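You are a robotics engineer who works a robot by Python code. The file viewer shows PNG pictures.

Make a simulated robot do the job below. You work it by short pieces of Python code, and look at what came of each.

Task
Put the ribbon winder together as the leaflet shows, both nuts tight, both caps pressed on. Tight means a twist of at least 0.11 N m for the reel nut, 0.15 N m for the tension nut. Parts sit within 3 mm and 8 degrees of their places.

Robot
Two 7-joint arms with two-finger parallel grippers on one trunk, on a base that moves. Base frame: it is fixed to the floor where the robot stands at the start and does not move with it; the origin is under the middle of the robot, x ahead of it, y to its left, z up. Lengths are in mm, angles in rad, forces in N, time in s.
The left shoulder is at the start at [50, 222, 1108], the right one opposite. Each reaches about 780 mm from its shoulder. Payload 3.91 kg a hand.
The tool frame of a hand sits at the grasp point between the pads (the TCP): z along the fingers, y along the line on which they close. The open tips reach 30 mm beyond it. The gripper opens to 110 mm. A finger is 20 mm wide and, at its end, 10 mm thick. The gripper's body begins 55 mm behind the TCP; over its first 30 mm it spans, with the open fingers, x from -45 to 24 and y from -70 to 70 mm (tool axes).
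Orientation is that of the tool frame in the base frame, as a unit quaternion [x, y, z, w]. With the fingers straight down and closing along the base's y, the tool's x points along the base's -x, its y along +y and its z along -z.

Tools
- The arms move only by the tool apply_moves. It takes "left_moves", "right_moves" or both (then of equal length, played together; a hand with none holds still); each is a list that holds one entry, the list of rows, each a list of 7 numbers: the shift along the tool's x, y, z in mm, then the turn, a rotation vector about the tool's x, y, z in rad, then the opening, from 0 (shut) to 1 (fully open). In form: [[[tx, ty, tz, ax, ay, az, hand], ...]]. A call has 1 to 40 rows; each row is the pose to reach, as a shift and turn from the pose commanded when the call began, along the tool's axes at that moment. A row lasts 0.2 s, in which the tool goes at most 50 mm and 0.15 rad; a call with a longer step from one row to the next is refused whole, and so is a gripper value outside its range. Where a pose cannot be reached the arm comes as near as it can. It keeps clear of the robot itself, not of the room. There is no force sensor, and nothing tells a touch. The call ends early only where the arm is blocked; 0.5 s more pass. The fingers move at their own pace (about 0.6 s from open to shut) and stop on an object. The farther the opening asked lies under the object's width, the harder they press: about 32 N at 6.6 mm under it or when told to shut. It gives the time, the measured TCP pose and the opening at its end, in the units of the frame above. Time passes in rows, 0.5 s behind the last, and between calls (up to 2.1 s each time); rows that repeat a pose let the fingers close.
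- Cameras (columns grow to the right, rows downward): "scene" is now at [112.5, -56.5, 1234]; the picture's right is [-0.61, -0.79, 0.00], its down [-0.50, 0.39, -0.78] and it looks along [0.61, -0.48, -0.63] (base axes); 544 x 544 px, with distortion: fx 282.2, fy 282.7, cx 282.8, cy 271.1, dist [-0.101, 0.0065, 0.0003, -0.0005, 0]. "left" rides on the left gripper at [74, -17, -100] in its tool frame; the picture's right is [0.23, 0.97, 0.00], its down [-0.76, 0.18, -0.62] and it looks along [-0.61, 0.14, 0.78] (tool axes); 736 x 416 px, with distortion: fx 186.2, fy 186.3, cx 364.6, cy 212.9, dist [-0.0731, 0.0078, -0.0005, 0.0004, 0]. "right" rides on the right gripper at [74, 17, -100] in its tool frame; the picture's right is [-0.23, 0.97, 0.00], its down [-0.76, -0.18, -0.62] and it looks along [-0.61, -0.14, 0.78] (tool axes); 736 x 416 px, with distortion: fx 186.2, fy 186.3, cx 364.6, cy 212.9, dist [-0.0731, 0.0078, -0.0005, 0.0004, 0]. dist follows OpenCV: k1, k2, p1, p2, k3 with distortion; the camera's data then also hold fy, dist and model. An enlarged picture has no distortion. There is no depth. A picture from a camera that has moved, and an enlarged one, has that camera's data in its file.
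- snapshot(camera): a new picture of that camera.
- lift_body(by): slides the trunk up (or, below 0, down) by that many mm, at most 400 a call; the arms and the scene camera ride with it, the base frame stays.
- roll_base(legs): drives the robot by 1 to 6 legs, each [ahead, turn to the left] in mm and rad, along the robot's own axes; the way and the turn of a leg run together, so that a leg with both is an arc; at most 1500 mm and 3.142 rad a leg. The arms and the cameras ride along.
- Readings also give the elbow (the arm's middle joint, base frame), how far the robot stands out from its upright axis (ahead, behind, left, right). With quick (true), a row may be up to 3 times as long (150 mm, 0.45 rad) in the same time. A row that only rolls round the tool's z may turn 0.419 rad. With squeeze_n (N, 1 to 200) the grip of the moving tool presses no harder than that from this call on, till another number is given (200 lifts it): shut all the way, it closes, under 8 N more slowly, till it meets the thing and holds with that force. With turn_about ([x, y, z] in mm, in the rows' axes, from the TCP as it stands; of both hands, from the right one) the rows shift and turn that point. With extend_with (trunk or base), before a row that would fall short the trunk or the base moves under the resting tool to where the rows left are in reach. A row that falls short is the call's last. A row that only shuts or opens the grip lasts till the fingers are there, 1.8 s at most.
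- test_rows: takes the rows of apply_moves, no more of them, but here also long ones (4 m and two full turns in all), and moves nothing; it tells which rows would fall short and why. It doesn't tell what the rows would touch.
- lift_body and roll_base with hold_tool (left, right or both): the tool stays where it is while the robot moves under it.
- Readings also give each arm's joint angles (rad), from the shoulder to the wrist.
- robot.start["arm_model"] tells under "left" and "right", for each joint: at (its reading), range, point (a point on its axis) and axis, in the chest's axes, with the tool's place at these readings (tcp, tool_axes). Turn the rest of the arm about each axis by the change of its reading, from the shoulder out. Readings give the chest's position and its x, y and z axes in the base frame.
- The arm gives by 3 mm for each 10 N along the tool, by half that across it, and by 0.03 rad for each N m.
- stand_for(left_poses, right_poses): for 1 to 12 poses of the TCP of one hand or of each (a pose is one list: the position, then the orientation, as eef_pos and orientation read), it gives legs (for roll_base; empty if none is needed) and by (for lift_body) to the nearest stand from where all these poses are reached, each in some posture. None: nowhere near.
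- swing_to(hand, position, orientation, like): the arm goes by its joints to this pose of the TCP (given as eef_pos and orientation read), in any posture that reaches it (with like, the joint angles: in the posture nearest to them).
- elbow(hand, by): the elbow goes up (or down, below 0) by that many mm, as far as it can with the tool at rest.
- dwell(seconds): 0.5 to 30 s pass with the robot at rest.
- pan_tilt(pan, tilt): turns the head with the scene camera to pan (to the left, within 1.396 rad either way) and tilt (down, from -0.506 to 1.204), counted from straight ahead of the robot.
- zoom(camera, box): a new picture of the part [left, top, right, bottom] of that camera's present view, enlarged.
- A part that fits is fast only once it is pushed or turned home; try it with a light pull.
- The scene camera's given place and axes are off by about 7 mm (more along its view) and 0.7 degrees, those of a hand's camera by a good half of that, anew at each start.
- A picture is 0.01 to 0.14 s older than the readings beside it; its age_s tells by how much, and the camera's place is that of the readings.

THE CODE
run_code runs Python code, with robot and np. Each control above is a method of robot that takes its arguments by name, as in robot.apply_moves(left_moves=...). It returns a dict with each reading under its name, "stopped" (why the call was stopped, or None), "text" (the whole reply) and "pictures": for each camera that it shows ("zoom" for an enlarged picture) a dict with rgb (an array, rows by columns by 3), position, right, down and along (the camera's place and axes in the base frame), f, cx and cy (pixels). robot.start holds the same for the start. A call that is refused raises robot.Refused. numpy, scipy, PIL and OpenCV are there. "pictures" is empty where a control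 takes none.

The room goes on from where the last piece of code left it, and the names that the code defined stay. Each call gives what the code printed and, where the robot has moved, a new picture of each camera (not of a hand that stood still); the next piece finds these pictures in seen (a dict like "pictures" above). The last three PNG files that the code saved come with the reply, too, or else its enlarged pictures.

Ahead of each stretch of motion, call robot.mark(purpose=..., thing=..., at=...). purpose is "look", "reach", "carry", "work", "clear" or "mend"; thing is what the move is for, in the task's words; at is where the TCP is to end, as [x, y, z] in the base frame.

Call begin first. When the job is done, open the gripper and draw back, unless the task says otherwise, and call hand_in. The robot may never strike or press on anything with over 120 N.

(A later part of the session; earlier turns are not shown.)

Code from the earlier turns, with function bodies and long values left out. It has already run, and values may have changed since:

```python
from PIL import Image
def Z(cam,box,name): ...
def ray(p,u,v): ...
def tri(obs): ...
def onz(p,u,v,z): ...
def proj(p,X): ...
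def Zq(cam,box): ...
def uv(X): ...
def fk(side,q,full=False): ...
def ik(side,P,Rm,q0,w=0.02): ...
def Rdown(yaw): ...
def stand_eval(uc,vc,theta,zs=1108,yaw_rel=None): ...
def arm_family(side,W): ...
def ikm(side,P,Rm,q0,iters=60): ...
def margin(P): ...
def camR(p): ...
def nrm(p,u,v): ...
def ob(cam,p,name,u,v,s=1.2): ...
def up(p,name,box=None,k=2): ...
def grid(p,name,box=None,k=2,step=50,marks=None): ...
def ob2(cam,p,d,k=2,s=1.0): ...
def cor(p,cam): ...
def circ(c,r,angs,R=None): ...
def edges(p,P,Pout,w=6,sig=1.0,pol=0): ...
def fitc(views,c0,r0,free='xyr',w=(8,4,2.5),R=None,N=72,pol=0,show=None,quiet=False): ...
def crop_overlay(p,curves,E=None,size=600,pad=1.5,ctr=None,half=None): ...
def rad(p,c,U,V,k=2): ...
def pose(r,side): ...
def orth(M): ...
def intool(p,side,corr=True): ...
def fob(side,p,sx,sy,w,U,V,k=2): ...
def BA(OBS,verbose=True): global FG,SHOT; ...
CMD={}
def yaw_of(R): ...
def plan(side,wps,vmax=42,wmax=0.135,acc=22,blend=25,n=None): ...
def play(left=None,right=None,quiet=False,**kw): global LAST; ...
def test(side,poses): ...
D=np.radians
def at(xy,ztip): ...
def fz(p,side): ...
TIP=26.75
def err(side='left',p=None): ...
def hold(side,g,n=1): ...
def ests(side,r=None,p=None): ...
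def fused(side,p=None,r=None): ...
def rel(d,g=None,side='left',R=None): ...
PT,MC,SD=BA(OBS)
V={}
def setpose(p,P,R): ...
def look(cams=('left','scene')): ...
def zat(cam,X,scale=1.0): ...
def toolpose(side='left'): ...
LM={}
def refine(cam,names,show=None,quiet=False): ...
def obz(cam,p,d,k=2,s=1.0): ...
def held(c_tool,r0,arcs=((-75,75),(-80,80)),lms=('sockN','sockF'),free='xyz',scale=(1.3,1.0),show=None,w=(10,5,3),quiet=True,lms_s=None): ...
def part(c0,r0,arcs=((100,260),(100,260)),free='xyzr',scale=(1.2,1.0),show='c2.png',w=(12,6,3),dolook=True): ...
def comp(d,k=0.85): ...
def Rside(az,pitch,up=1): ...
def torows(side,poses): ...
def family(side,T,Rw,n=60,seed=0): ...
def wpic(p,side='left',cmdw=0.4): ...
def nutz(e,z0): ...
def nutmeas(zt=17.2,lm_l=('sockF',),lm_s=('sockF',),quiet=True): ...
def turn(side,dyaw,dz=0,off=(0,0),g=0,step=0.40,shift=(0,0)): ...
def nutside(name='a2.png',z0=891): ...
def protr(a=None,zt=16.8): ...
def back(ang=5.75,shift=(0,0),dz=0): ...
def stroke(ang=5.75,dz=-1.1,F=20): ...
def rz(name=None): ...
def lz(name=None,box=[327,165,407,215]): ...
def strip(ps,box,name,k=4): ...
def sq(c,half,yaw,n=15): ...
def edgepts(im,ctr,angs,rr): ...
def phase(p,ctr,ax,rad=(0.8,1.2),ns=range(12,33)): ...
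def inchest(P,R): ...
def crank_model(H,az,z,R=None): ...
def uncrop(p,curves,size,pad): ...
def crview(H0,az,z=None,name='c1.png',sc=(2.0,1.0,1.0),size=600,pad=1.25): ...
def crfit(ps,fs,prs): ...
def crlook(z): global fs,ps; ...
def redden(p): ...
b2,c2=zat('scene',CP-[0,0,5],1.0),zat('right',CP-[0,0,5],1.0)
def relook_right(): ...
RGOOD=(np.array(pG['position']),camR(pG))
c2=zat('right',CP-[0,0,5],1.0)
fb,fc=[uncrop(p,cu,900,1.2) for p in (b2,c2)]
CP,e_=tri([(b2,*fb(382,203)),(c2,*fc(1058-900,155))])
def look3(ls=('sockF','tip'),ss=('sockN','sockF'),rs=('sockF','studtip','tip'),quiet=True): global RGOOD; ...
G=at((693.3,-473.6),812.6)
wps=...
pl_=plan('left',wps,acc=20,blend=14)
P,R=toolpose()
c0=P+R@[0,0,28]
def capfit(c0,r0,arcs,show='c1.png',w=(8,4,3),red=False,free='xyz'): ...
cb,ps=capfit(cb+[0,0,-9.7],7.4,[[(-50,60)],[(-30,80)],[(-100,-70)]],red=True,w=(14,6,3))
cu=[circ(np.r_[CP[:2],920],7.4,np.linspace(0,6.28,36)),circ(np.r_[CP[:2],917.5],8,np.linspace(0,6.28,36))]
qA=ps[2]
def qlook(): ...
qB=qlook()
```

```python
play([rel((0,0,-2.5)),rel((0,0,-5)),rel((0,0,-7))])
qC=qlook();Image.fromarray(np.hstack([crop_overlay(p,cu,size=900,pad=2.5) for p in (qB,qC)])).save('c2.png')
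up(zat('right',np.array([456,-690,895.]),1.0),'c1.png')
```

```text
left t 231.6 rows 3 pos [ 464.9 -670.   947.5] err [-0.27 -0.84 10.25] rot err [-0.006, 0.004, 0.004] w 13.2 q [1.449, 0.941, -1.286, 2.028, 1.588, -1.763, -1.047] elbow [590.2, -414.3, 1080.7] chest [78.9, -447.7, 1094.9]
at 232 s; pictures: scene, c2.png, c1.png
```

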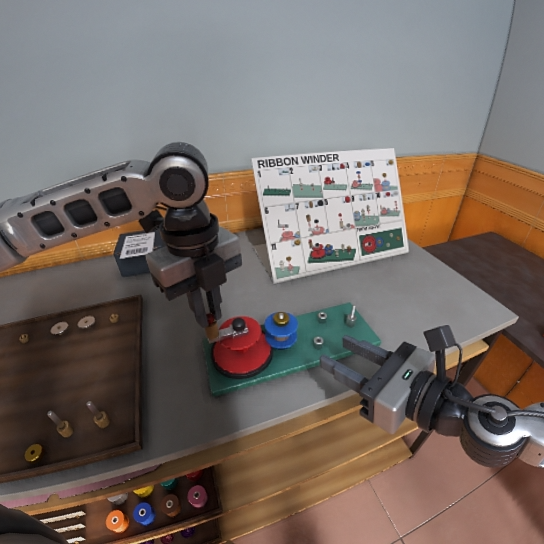

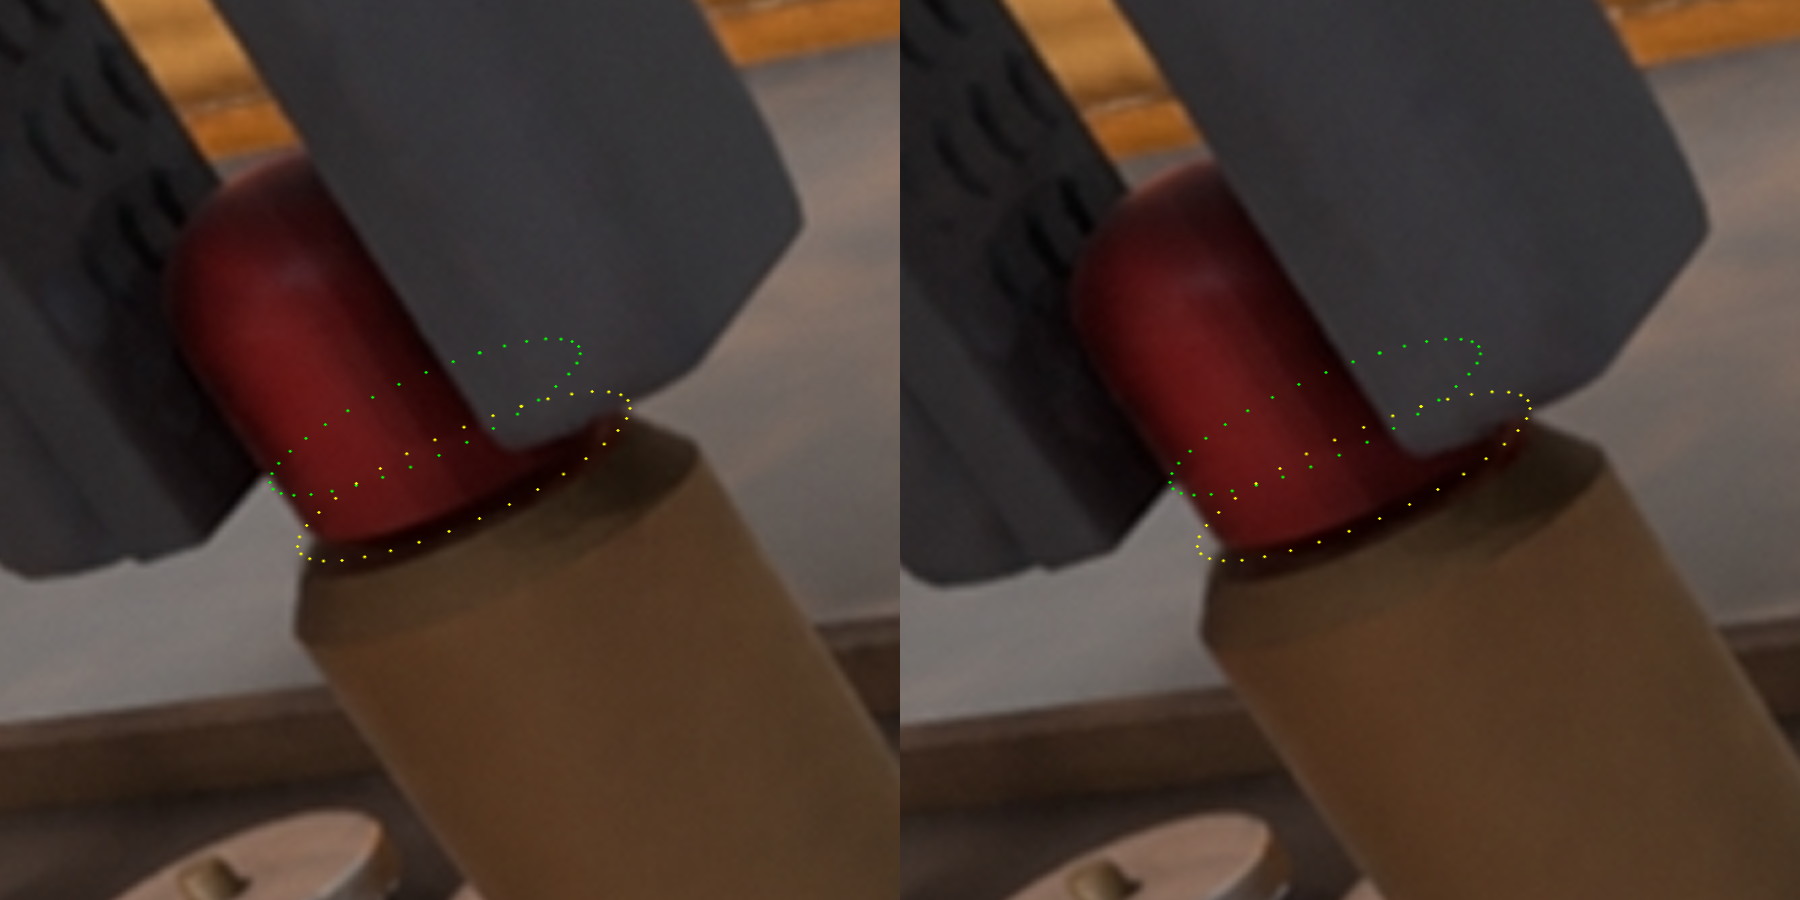

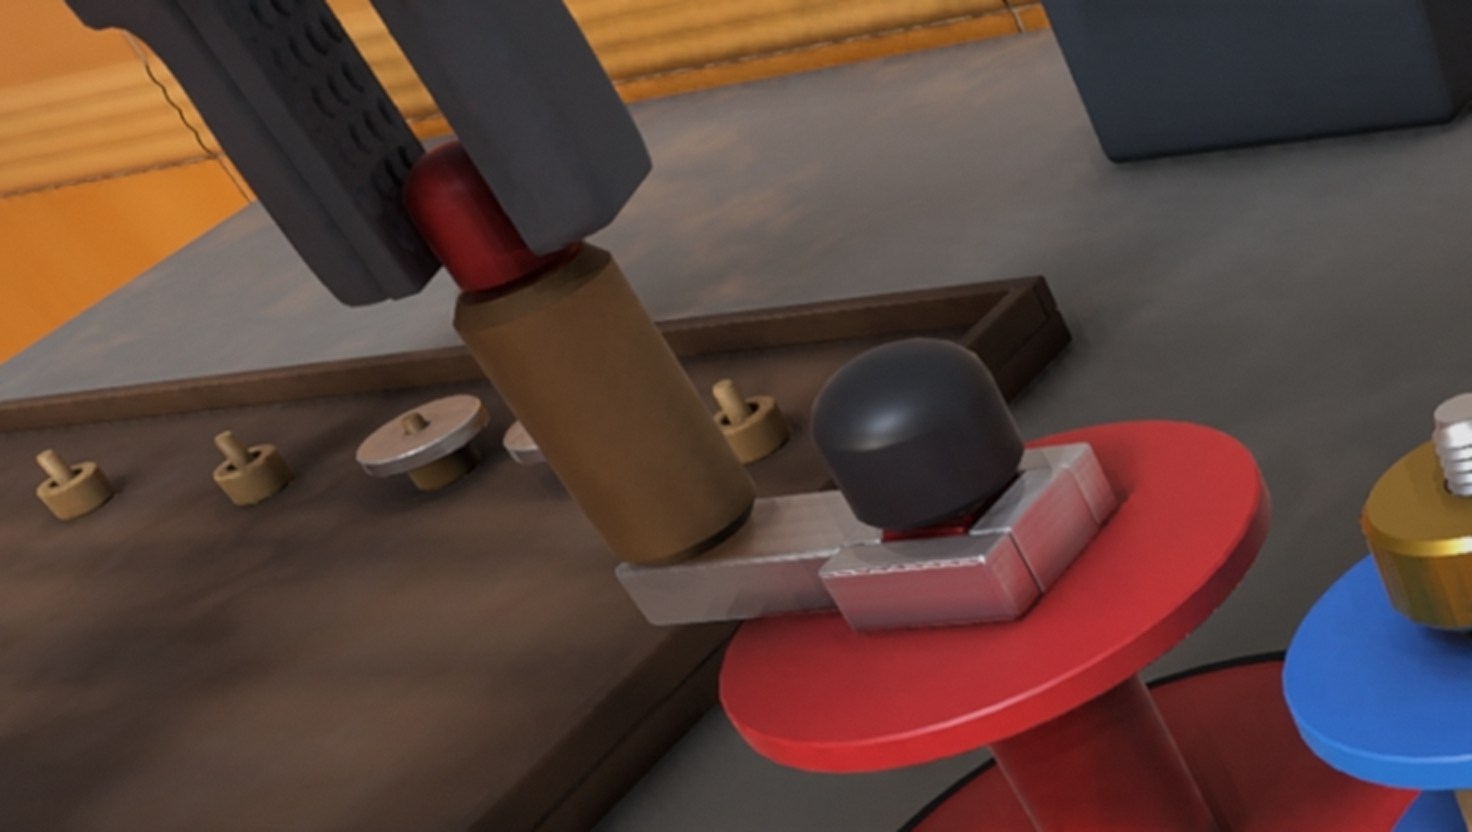

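```python
print(CMD['left'][0])
play([rel((0,0,4)),rel((0,0,9)),rel((0,0,11.5)),rel((0,0,13.2))])
qD=qlook();Image.fromarray(np.hstack([crop_overlay(p,cu,size=900,pad=2.5) for p in (qC,qD)])).save('c2.png')
up(zat('right',np.array([456,-690,895.]),1.0),'c1.png')
```

```text
[ 465.17 -669.16  937.25]
left t 232.6 rows 4 pos [ 463.7 -669.9  952.2] err [-1.47 -0.74  1.75] rot err [-0.002, 0.004, 0.002] w 13.2 q [1.459, 0.935, -1.279, 2.026, 1.602, -1.778, -1.038] elbow [593.3, -416.2, 1081.1] chest [80.2, -449.4, 1095.3]
at 233 s; pictures: scene, left, c2.png, c1.png
```

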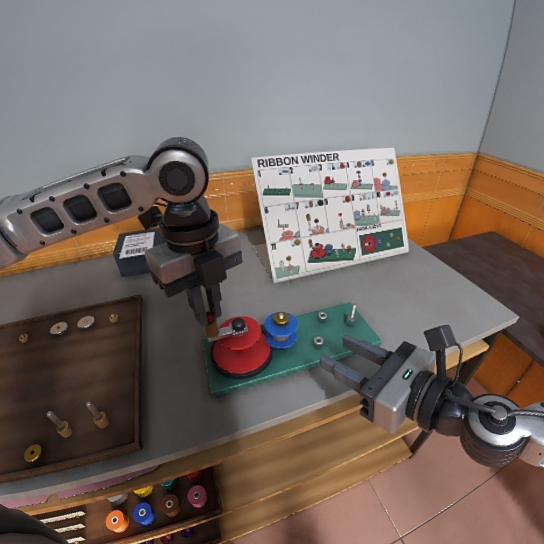

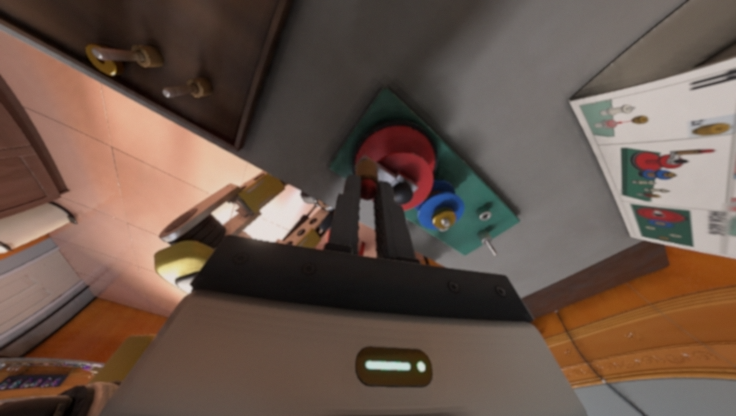

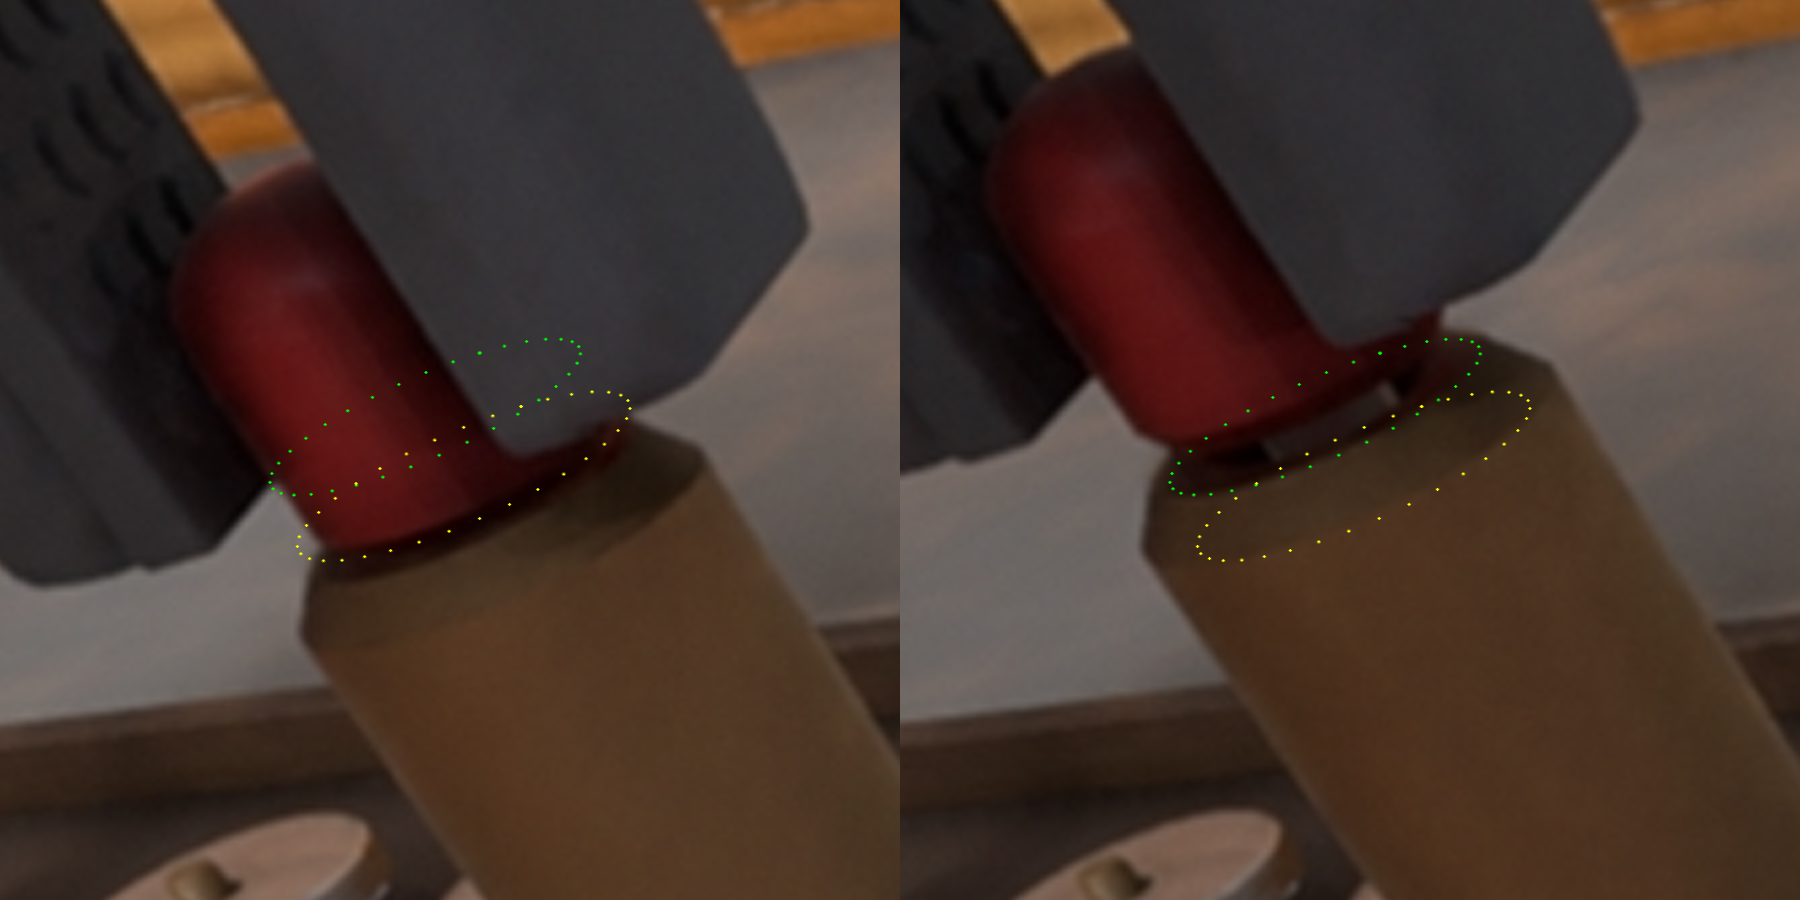

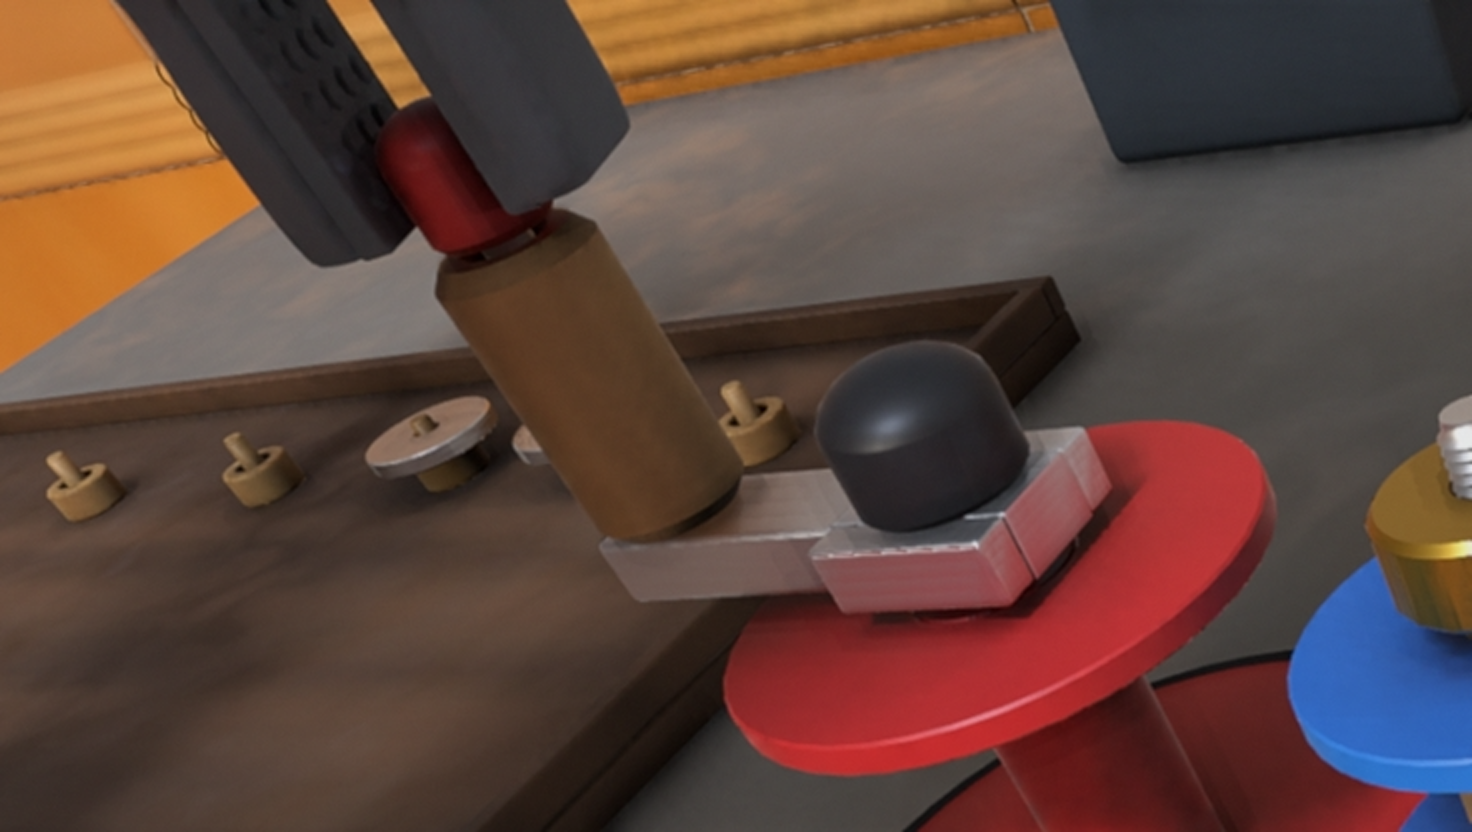

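```python
play([rel((0.2,0,-3)),rel((0.3,0,-6.5)),rel((0.3,0,-9.5)),rel((0.3,0,-11))])
qE=qlook();Image.fromarray(np.hstack([crop_overlay(p,cu,size=900,pad=2.5) for p in (qC,qE)])).save('c2.png')
up(zat('right',np.array([456,-690,895.]),1.0),'c1.png')
up(zat('scene',np.array([500,-430,835.]),1.2),'c3.png')
```

```text
left t 233.8 rows 4 pos [ 465.  -668.4  948.2] err [-0.47  0.76  8.75] rot err [-0.006, 0.002, 0.002] w 13.2 q [1.447, 0.941, -1.279, 2.028, 1.588, -1.768, -1.044] elbow [593.0, -414.8, 1077.8] chest [78.4, -448.9, 1097.0]
at 234 s; pictures: scene, left, c2.png, c1.png, c3.png
```

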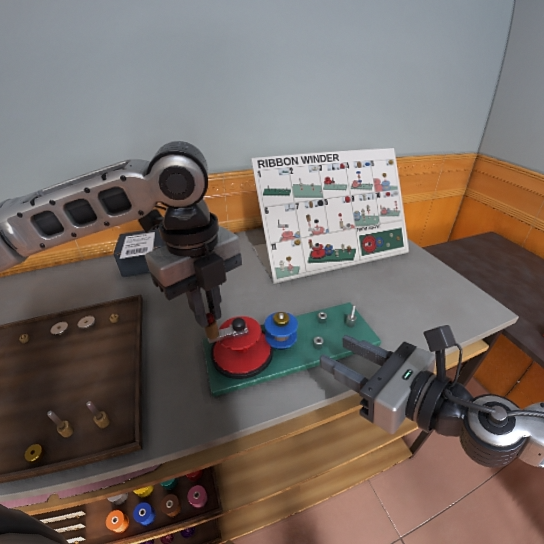

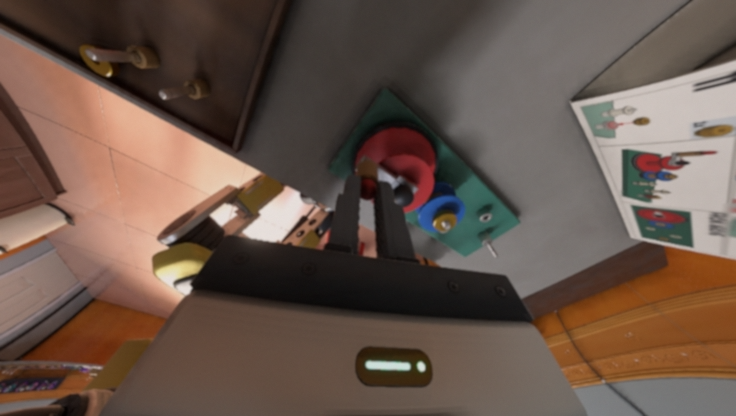

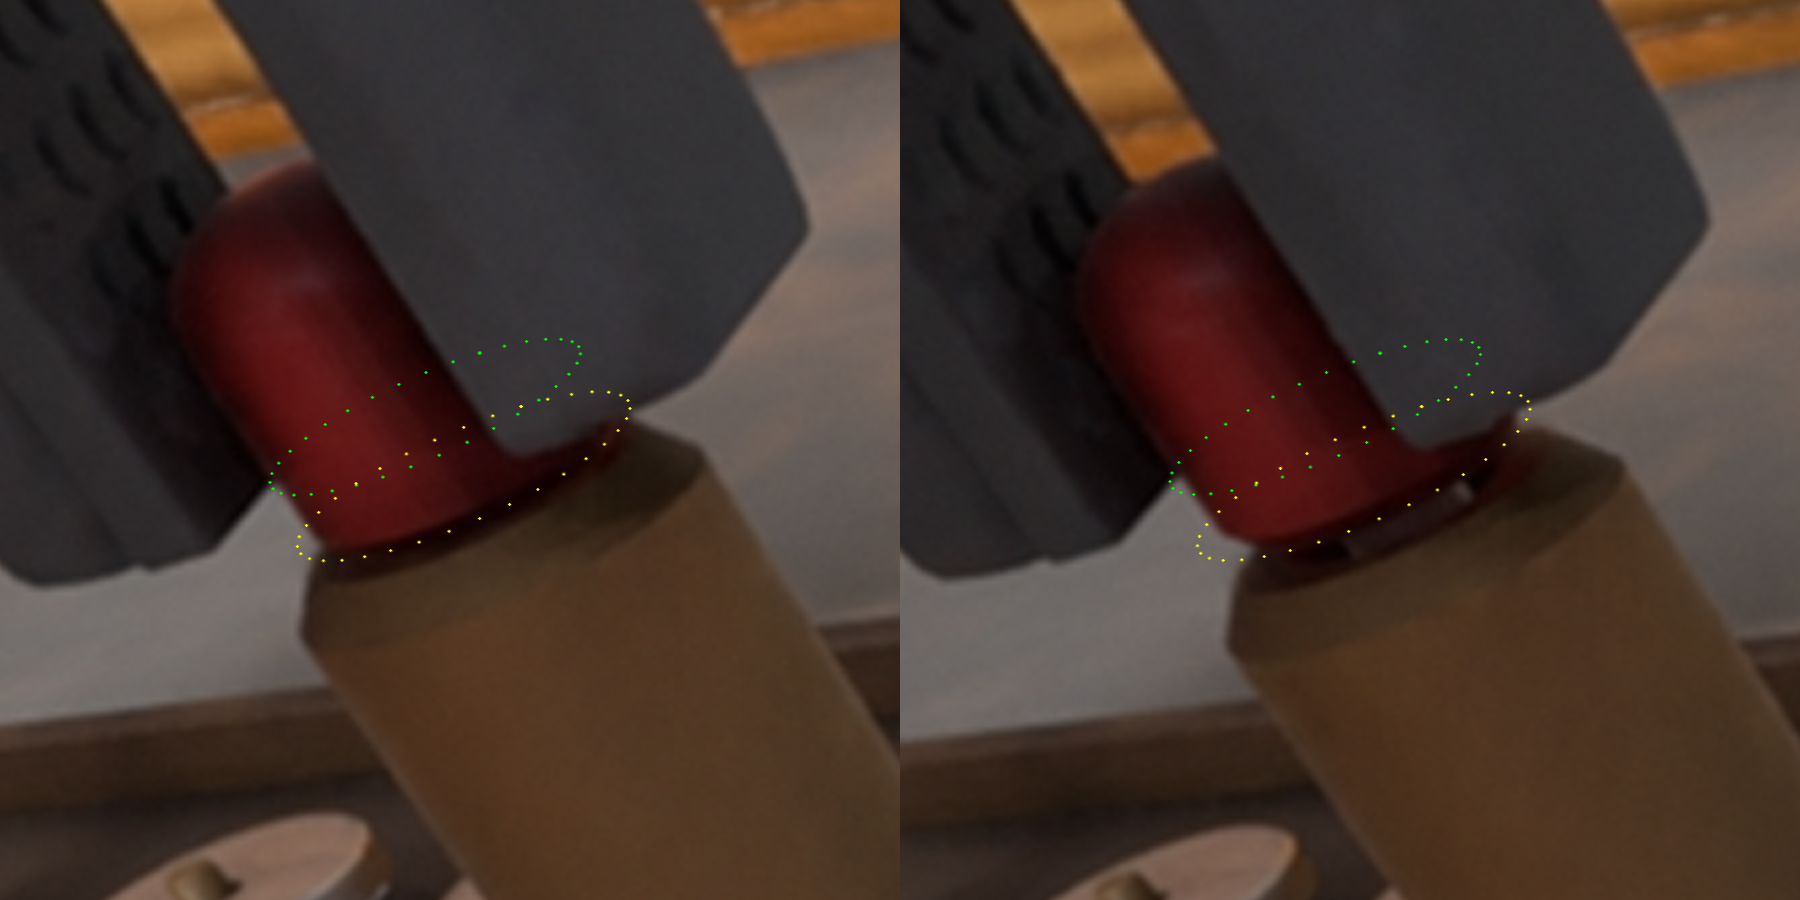

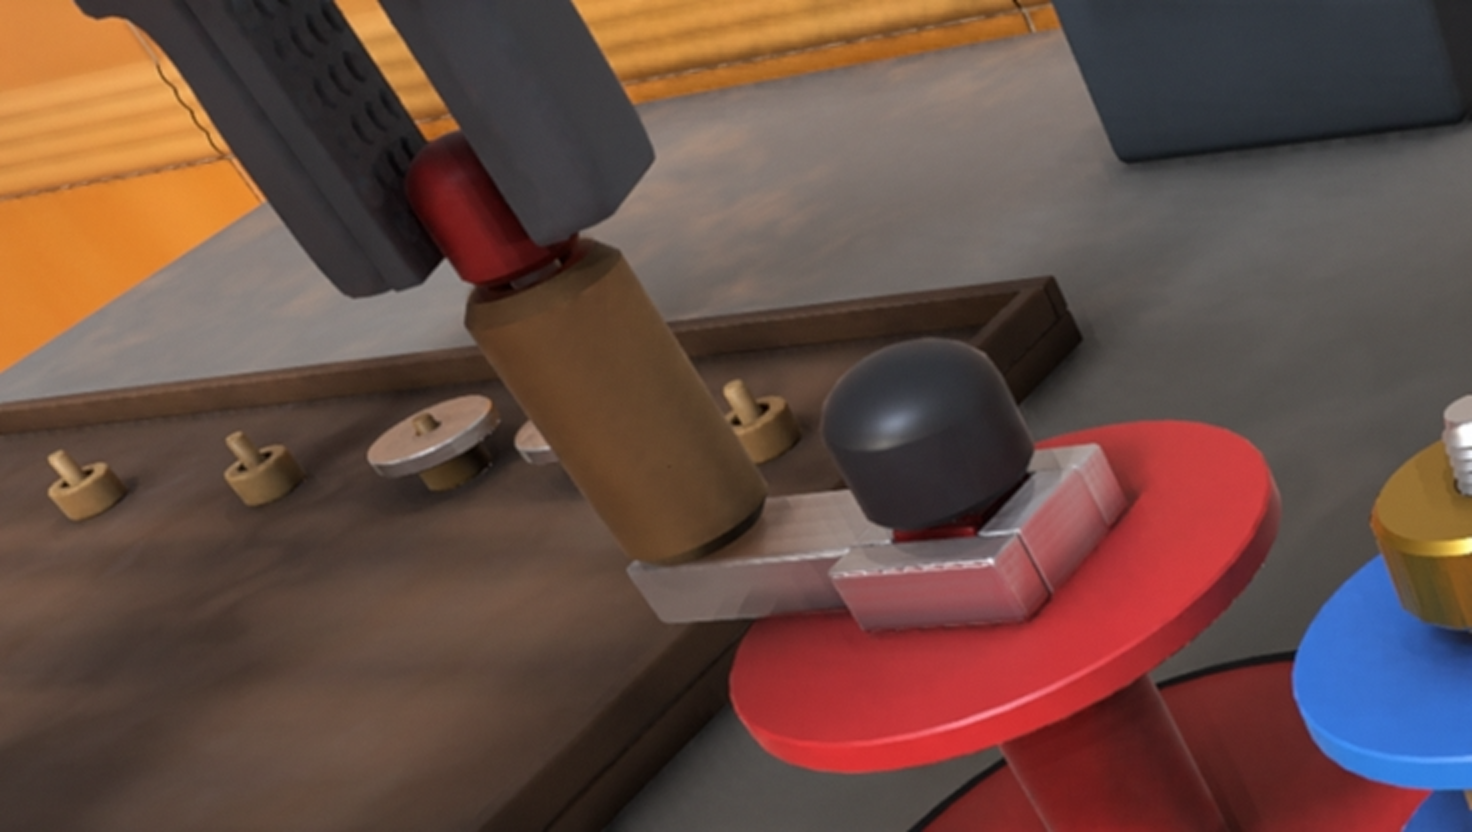

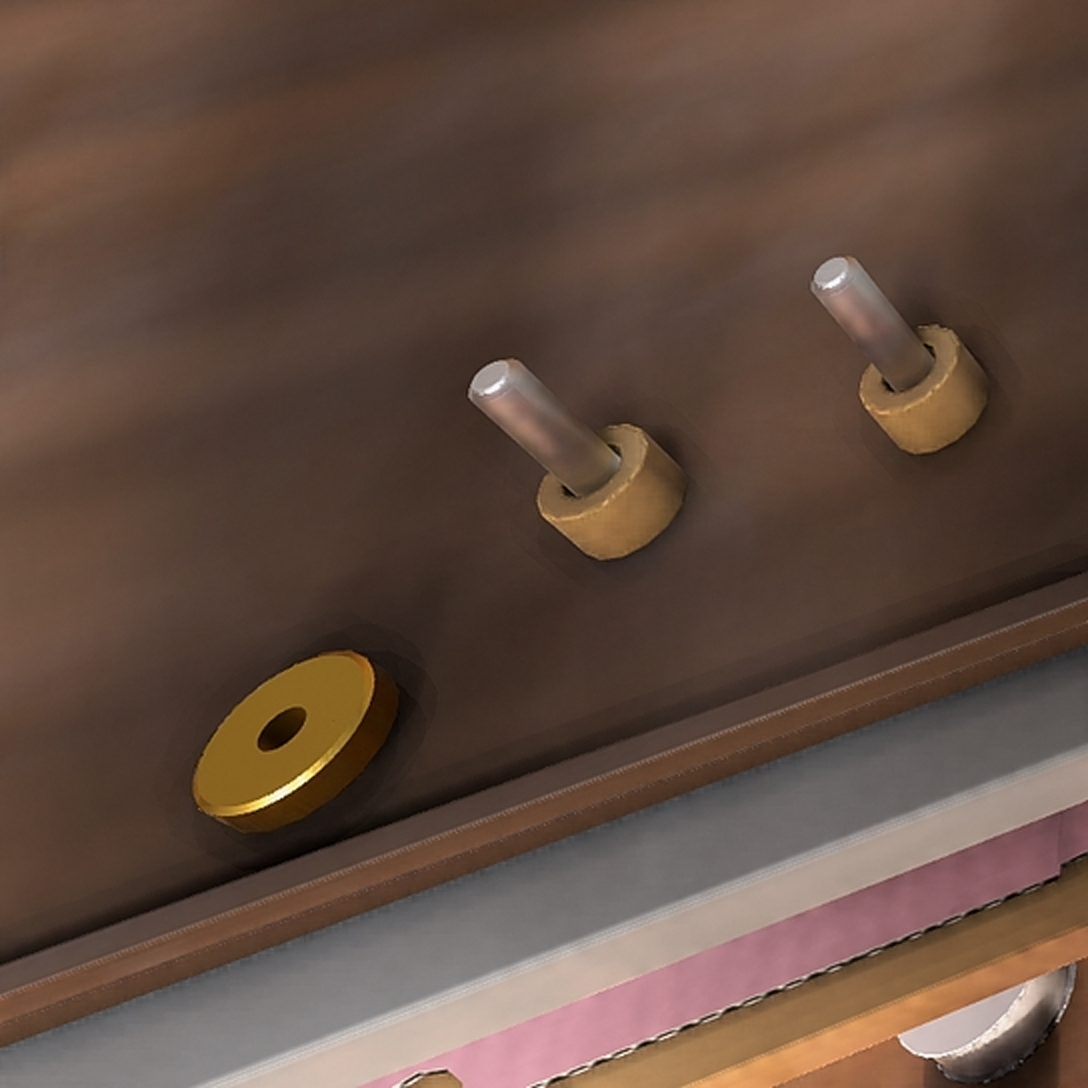

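```python
P2=np.array([489.7,-475.1]);P1=np.array([510.3,-424.0])
robot.mark(purpose='clear',thing='red cap',at=at(CP[:2],945).tolist())
Pl=CMD['left'][0].copy()
play([rel((0,0,4)),rel((0,0,7.5)),rel((0,0,7.5),.2)],quiet=True)
robot.mark(purpose='reach',thing='first guide pin',at=at(P2,848).tolist())
wps=[(at(Pl[:2],952),Rdown(D(0)),.2),(at(P2+[-3,-25],925),Rdown(D(12)),.2),(at(P2,900),Rdown(D(13)),.2),(at(P2,874),Rdown(D(13)),.2)]
pl_=plan('left',wps,acc=24,blend=12);print(len(pl_),[np.round(p[0]-[0,0,TIP]).tolist() for p in pl_])
test('left',pl_+[(at(P2,848),Rdown(D(13)),.2)])
```

```text
9 [[465.0, -669.0, 931.0], [467.0, -659.0, 950.0], [471.0, -624.0, 945.0], [476.0, -588.0, 939.0], [480.0, -552.0, 933.0], [485.0, -516.0, 928.0], [488.0, -486.0, 911.0], [490.0, -475.0, 884.0], [490.0, -475.0, 874.0]]
10 every row is in reach
at 235 s; pictures: scene, left
```

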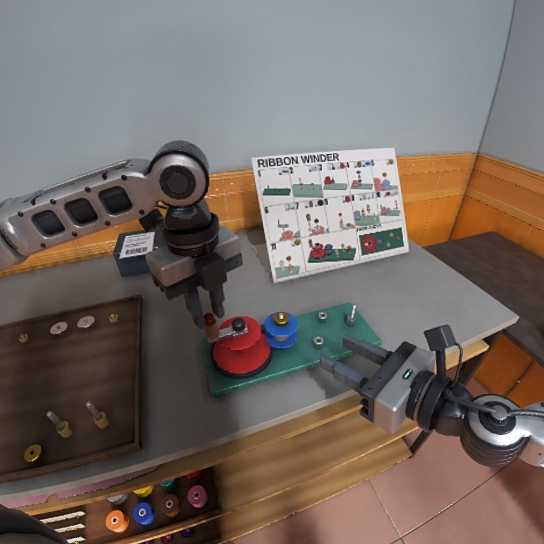

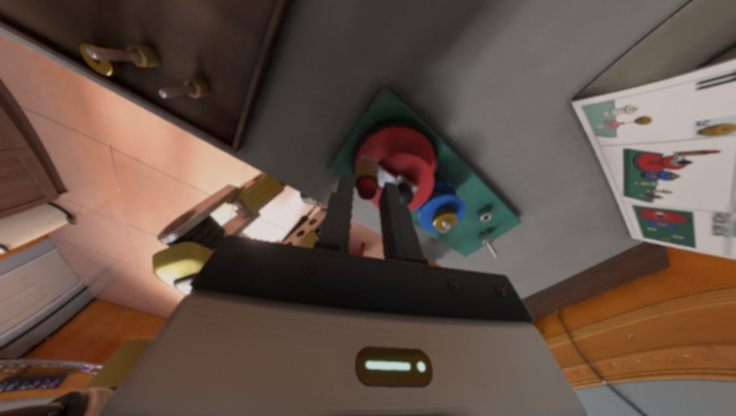

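```python
R0_=CMD['left'][1]
pl_=[(at(Pl[:2],928),R0_,.2),(at(Pl[:2]+[0,1],944),R0_,.2),(at(Pl[:2]+[2,18],950),pl_[1][1],.2)]+pl_[2:]
play(pl_)
look3(ls=None)
c,d,a,b=part(np.r_[P2,866.6],2.7,arcs=((100,260),(100,260)),free='xyzr',scale=(1.0,1.0),w=(14,6,3),dolook=False)
print(d)
cu=[circ(c,2.7,np.linspace(0,6.28,24)),circ(c-[0,0,1.3],3.9,np.linspace(0,6.28,24)),circ(c-[0,0,40],3.9,np.linspace(0,6.28,24))]
Image.fromarray(np.hstack([crop_overlay(p,cu,size=800,pad=1.3) for p in (a,b)])).save('c1.png')
```

```text
left t 237.2 rows 10 pos [ 489.  -476.1  902.4] err [-0.7  -1.    1.65] rot err [-0.0024, 0.0037, -0.0025] w 22.2 q [1.257, 1.752, -1.299, 2.51, 1.576, -1.501, -1.136] elbow [529.7, -189.2, 1110.1] chest [79.2, -448.8, 1096.4]
fit [ 489.59 -474.6   865.69] r 3.41 medres 0.44 n 66
  tool-cmd [-0.88 -1.14  1.66] in tool [ 1.23 -1.47 36.71]
[  0.77   1.64 -36.72]
at 237 s; pictures: scene, left, c2.png, c1.png
```

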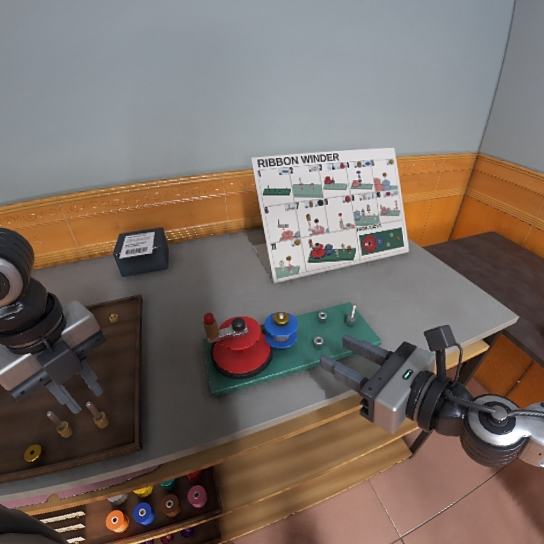

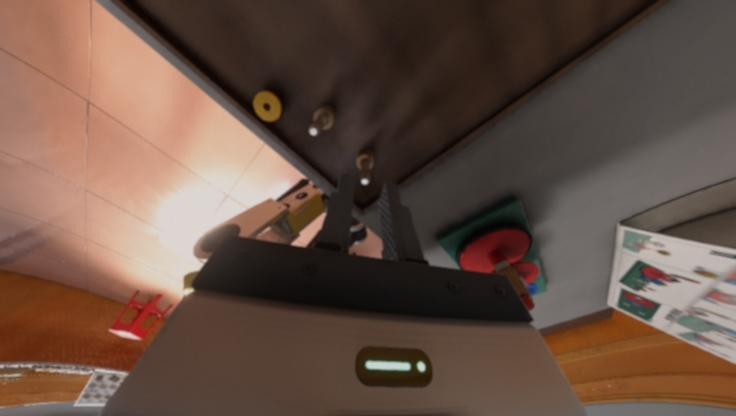

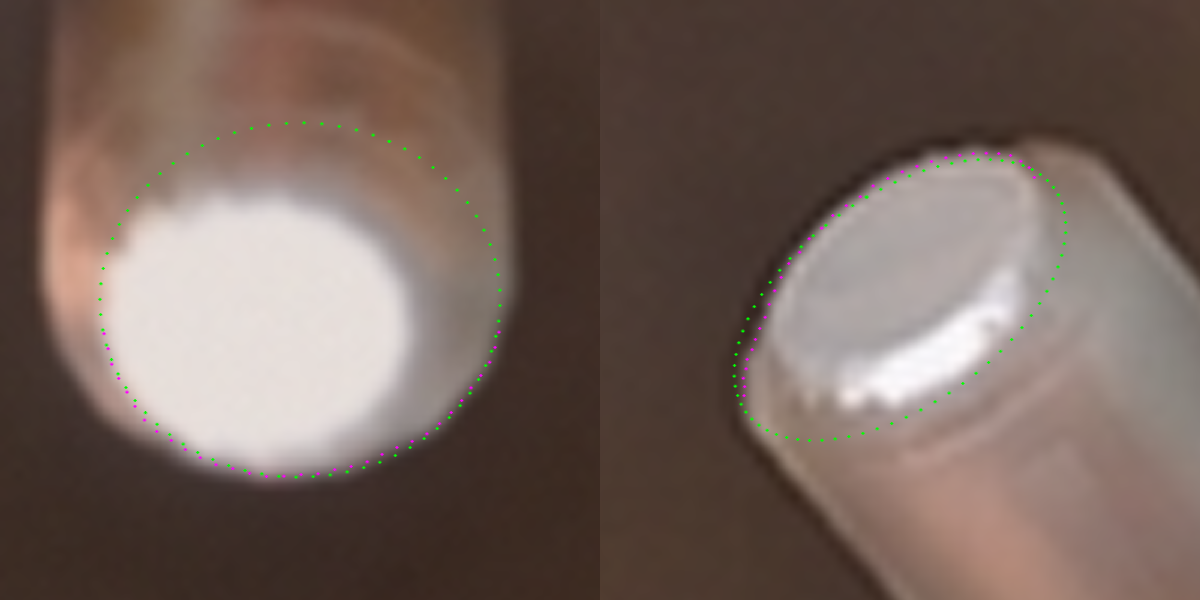

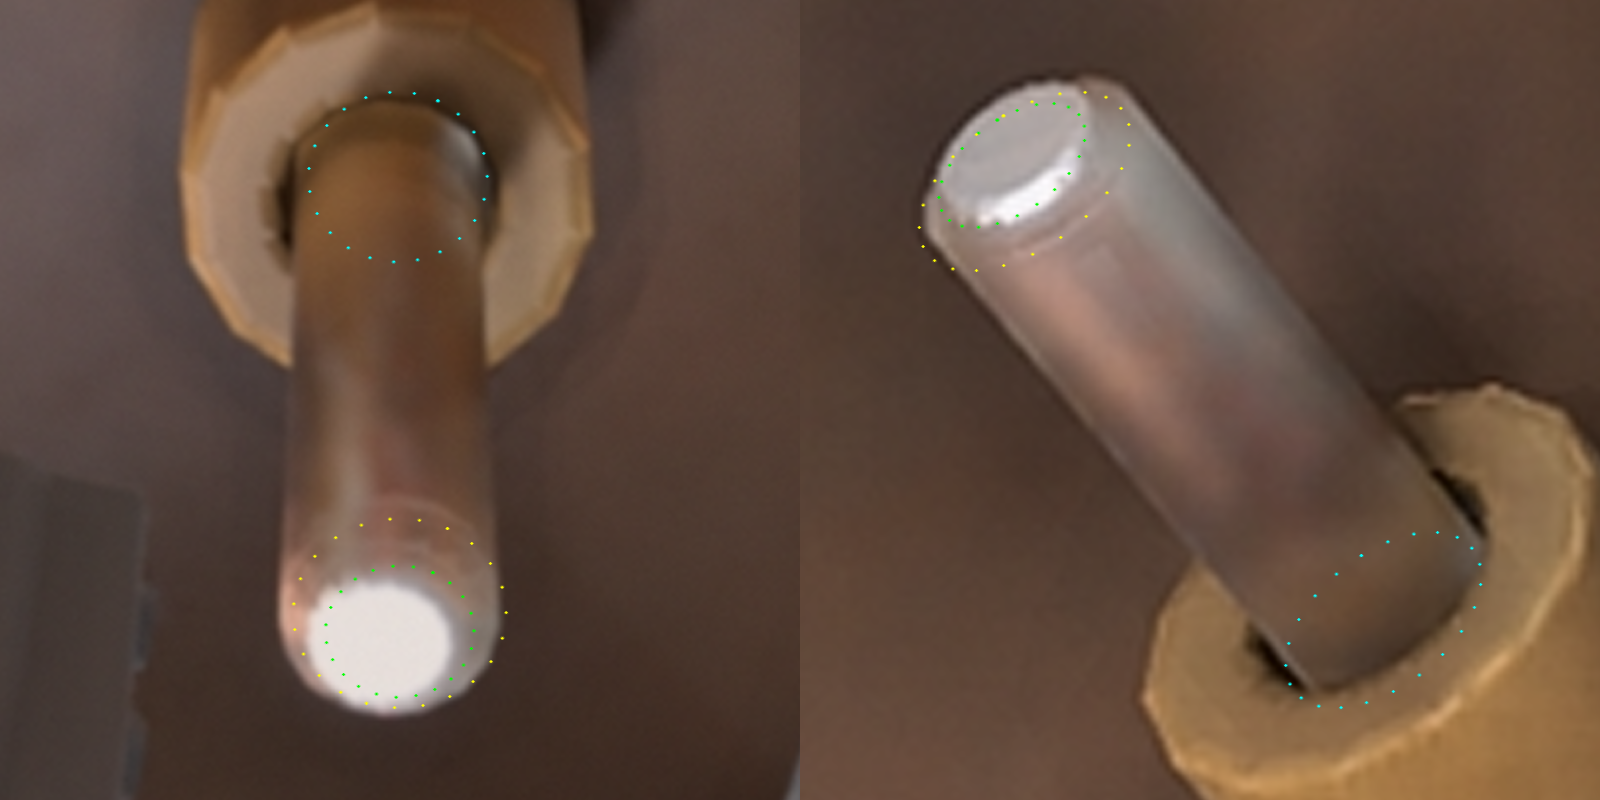

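```python
G=at(P2+[0.4,1.2],847.5)
play(plan('left',[(G,CMD['left'][1],.17)],vmax=14))
look(('left',));P,R=toolpose();a=zat('left',np.r_[P2,866],1.0)
c,r=fitc([(a,[(95,265)])],np.r_[489.6,-474.4,865.2],3.9,'xy',w=(14,6,3),show='c2.png');print(R.T@(c-P))
```

```text
left t 238.1 rows 3 pos [ 489.5 -475.1  874.7] err [-0.6  -1.2   0.45] rot err [-0.0005, 0.004, -0.0025] w 19.5 q [1.187, 1.747, -1.37, 2.505, 1.468, -1.41, -1.129] elbow [530.4, -193.2, 1111.8] chest [79.1, -448.8, 1096.4]
fit [ 489.97 -474.84  865.2 ] r 3.9 medres 0.26 n 35
[0.87 0.32 9.42]
at 238 s; pictures: scene, left, c2.png
```

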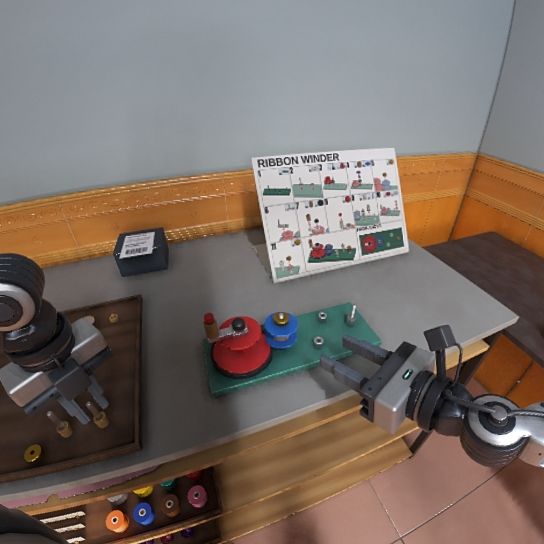

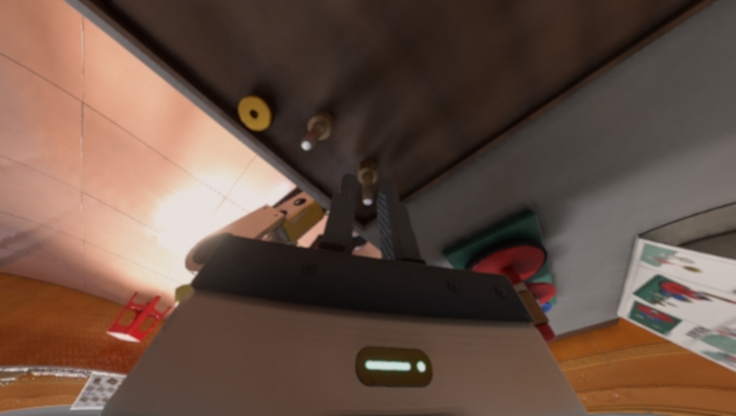

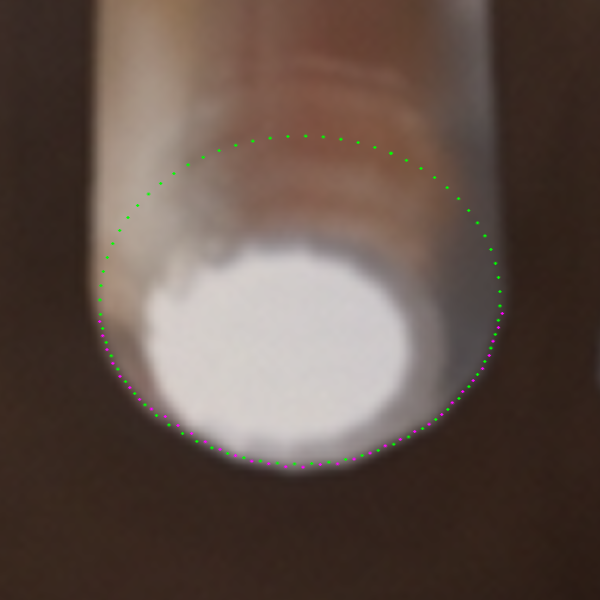

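```python
play(hold('left',0.0),squeeze_n=30)
look(('scene',));s=V['scene']
for u,v in ((274,281),(407,252)): X=onz(s,u,v,808);print(X,uv(X))
SF=LM['sockF'][0];SN=LM['sockN'][0];print(uv(SF),uv(SN),uv(PT['stud']),uv(CP))
G=CMD['left'][0].copy()
robot.mark(purpose='carry',thing='first guide pin',at=at(SF[:2],858).tolist())
wps=[(G+[0,0,45],Rdown(D(13)),0),(at((535,-600),935),Rdown(D(-8)),0),(at((520,-760),935),Rdown(D(-32)),0),(at(SF[:2]+[6,6],908),Rdown(D(-53)),0),(at(SF[:2],877),Rdown(D(-54)),0)]
pl_=plan('left',wps,acc=16,blend=18);print(len(pl_),[np.round(p[0]-[0,0,TIP]).tolist() for p in pl_]);test('left',pl_)
```

```text
left t 238.7 rows 1 pos [ 489.5 -475.2  874.9] err [-0.6  -1.3   0.65] rot err [-0.0005, 0.004, -0.0025] w 6.6 q [1.187, 1.747, -1.37, 2.506, 1.468, -1.41, -1.129] elbow [530.4, -193.2, 1111.8] chest [79.1, -448.8, 1096.4]
[ 581.08 -904.16  808.  ] [ 893.33 -597.6 ]
[  419.44 -1280.07   808.  ] [  894.92 -1006.78]
[ 721.93 -642.61] [ 666.16 -607.35] [ 693.52 -692.62] [ 693.19 -428.68]
16 [[490.0, -474.0, 855.0], [490.0, -474.0, 878.0], [498.0, -495.0, 900.0], [510.0, -531.0, 912.0], [523.0, -567.0, 924.0], [533.0, -603.0, 934.0], [531.0, -642.0, 935.0], [527.0, -682.0, 935.0], [524.0, -722.0, 935.0], [517.0, -760.0, 934.0], [492.0, -789.0, 928.0], [464.0, -817.0, 921.0], [437.0, -846.0, 914.0], [413.0, -870.0, 904.0], [407.0, -876.0, 884.0], [406.0, -877.0, 877.0]]
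16 every row is in reach
at 239 s; pictures: scene, left
```

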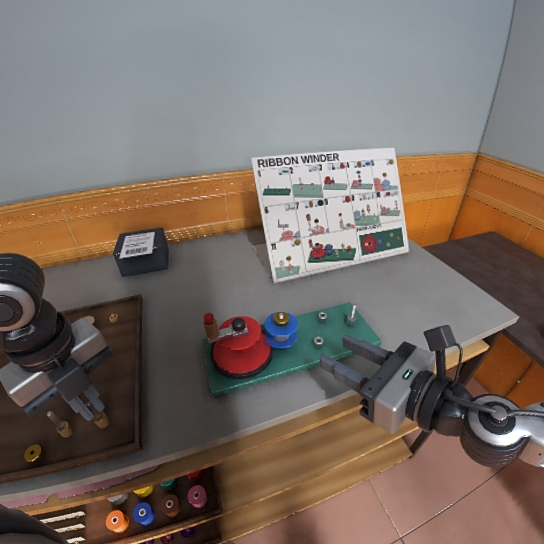

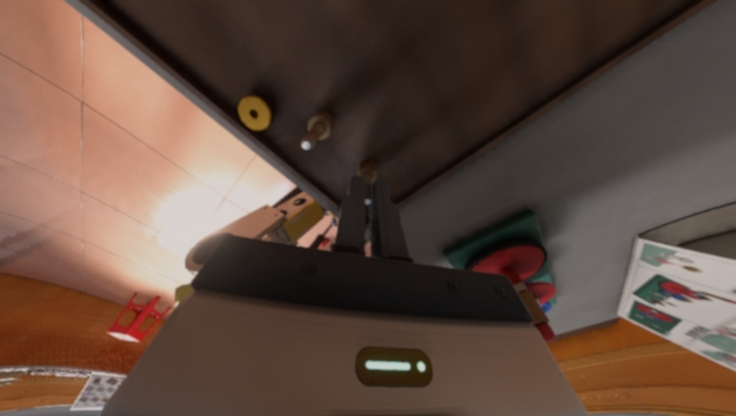

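```python
play(pl_)
look3(ls=('tip',),rs=('studtip','tip'),quiet=False)
P,R=toolpose();print(P-CMD['left'][0]);c0=P+R@[0.9,0,63]
def pinview(c0,S,name='c1.png'):
    ps=[zat(c,c0+[0,0,5],1.0) for c in ('left','scene','right')]
    cu=[circ(c0,3.9,np.linspace(0,6.28,24)),circ(S,4.9,np.linspace(0,6.28,30)),circ(c0+[0,0,20],3.9,np.linspace(0,6.28,24))]
    Image.fromarray(np.hstack([crop_overlay(p,cu,size=600,pad=1.4) for p in ps])).save(name);return ps
ps=pinview(c0,SF);print(c0-SF)
```

```text
left t 242.5 rows 16 pos [ 407.2 -880.   904.5] err [ 1.26 -2.88  0.75] rot err [-0.0027, -0.0009, 0.0027] w 6.6 q [1.468, 0.204, -1.396, 1.126, 1.412, -1.662, -2.162] elbow [487.9, -601.3, 1070.4] chest [80.0, -448.6, 1097.5]
scene shift [-0.02  0.17  0.19] mrad [ 0.23 -0.39 -0.28] res [ 0.08  0.07 -0.09 -0.08]
right shift [0.11 0.15 0.27] mrad [-0.45  0.57 -1.83] res [ 0.01 -0.11 -0.02  0.13]
right shift [ 0.13 -0.   -0.01] mrad [-0.29  0.36 -0.83] res [ 0.   -0.06 -0.01  0.07]
left shift [-1.13 -0.26  0.03] mrad [-0.1   0.26 -0.1 ] res [0.02 0.01]
[-1.01 -2.33  0.5 ]
[-0.43 -3.25  6.72]
at 242 s; pictures: scene, left, c1.png
```

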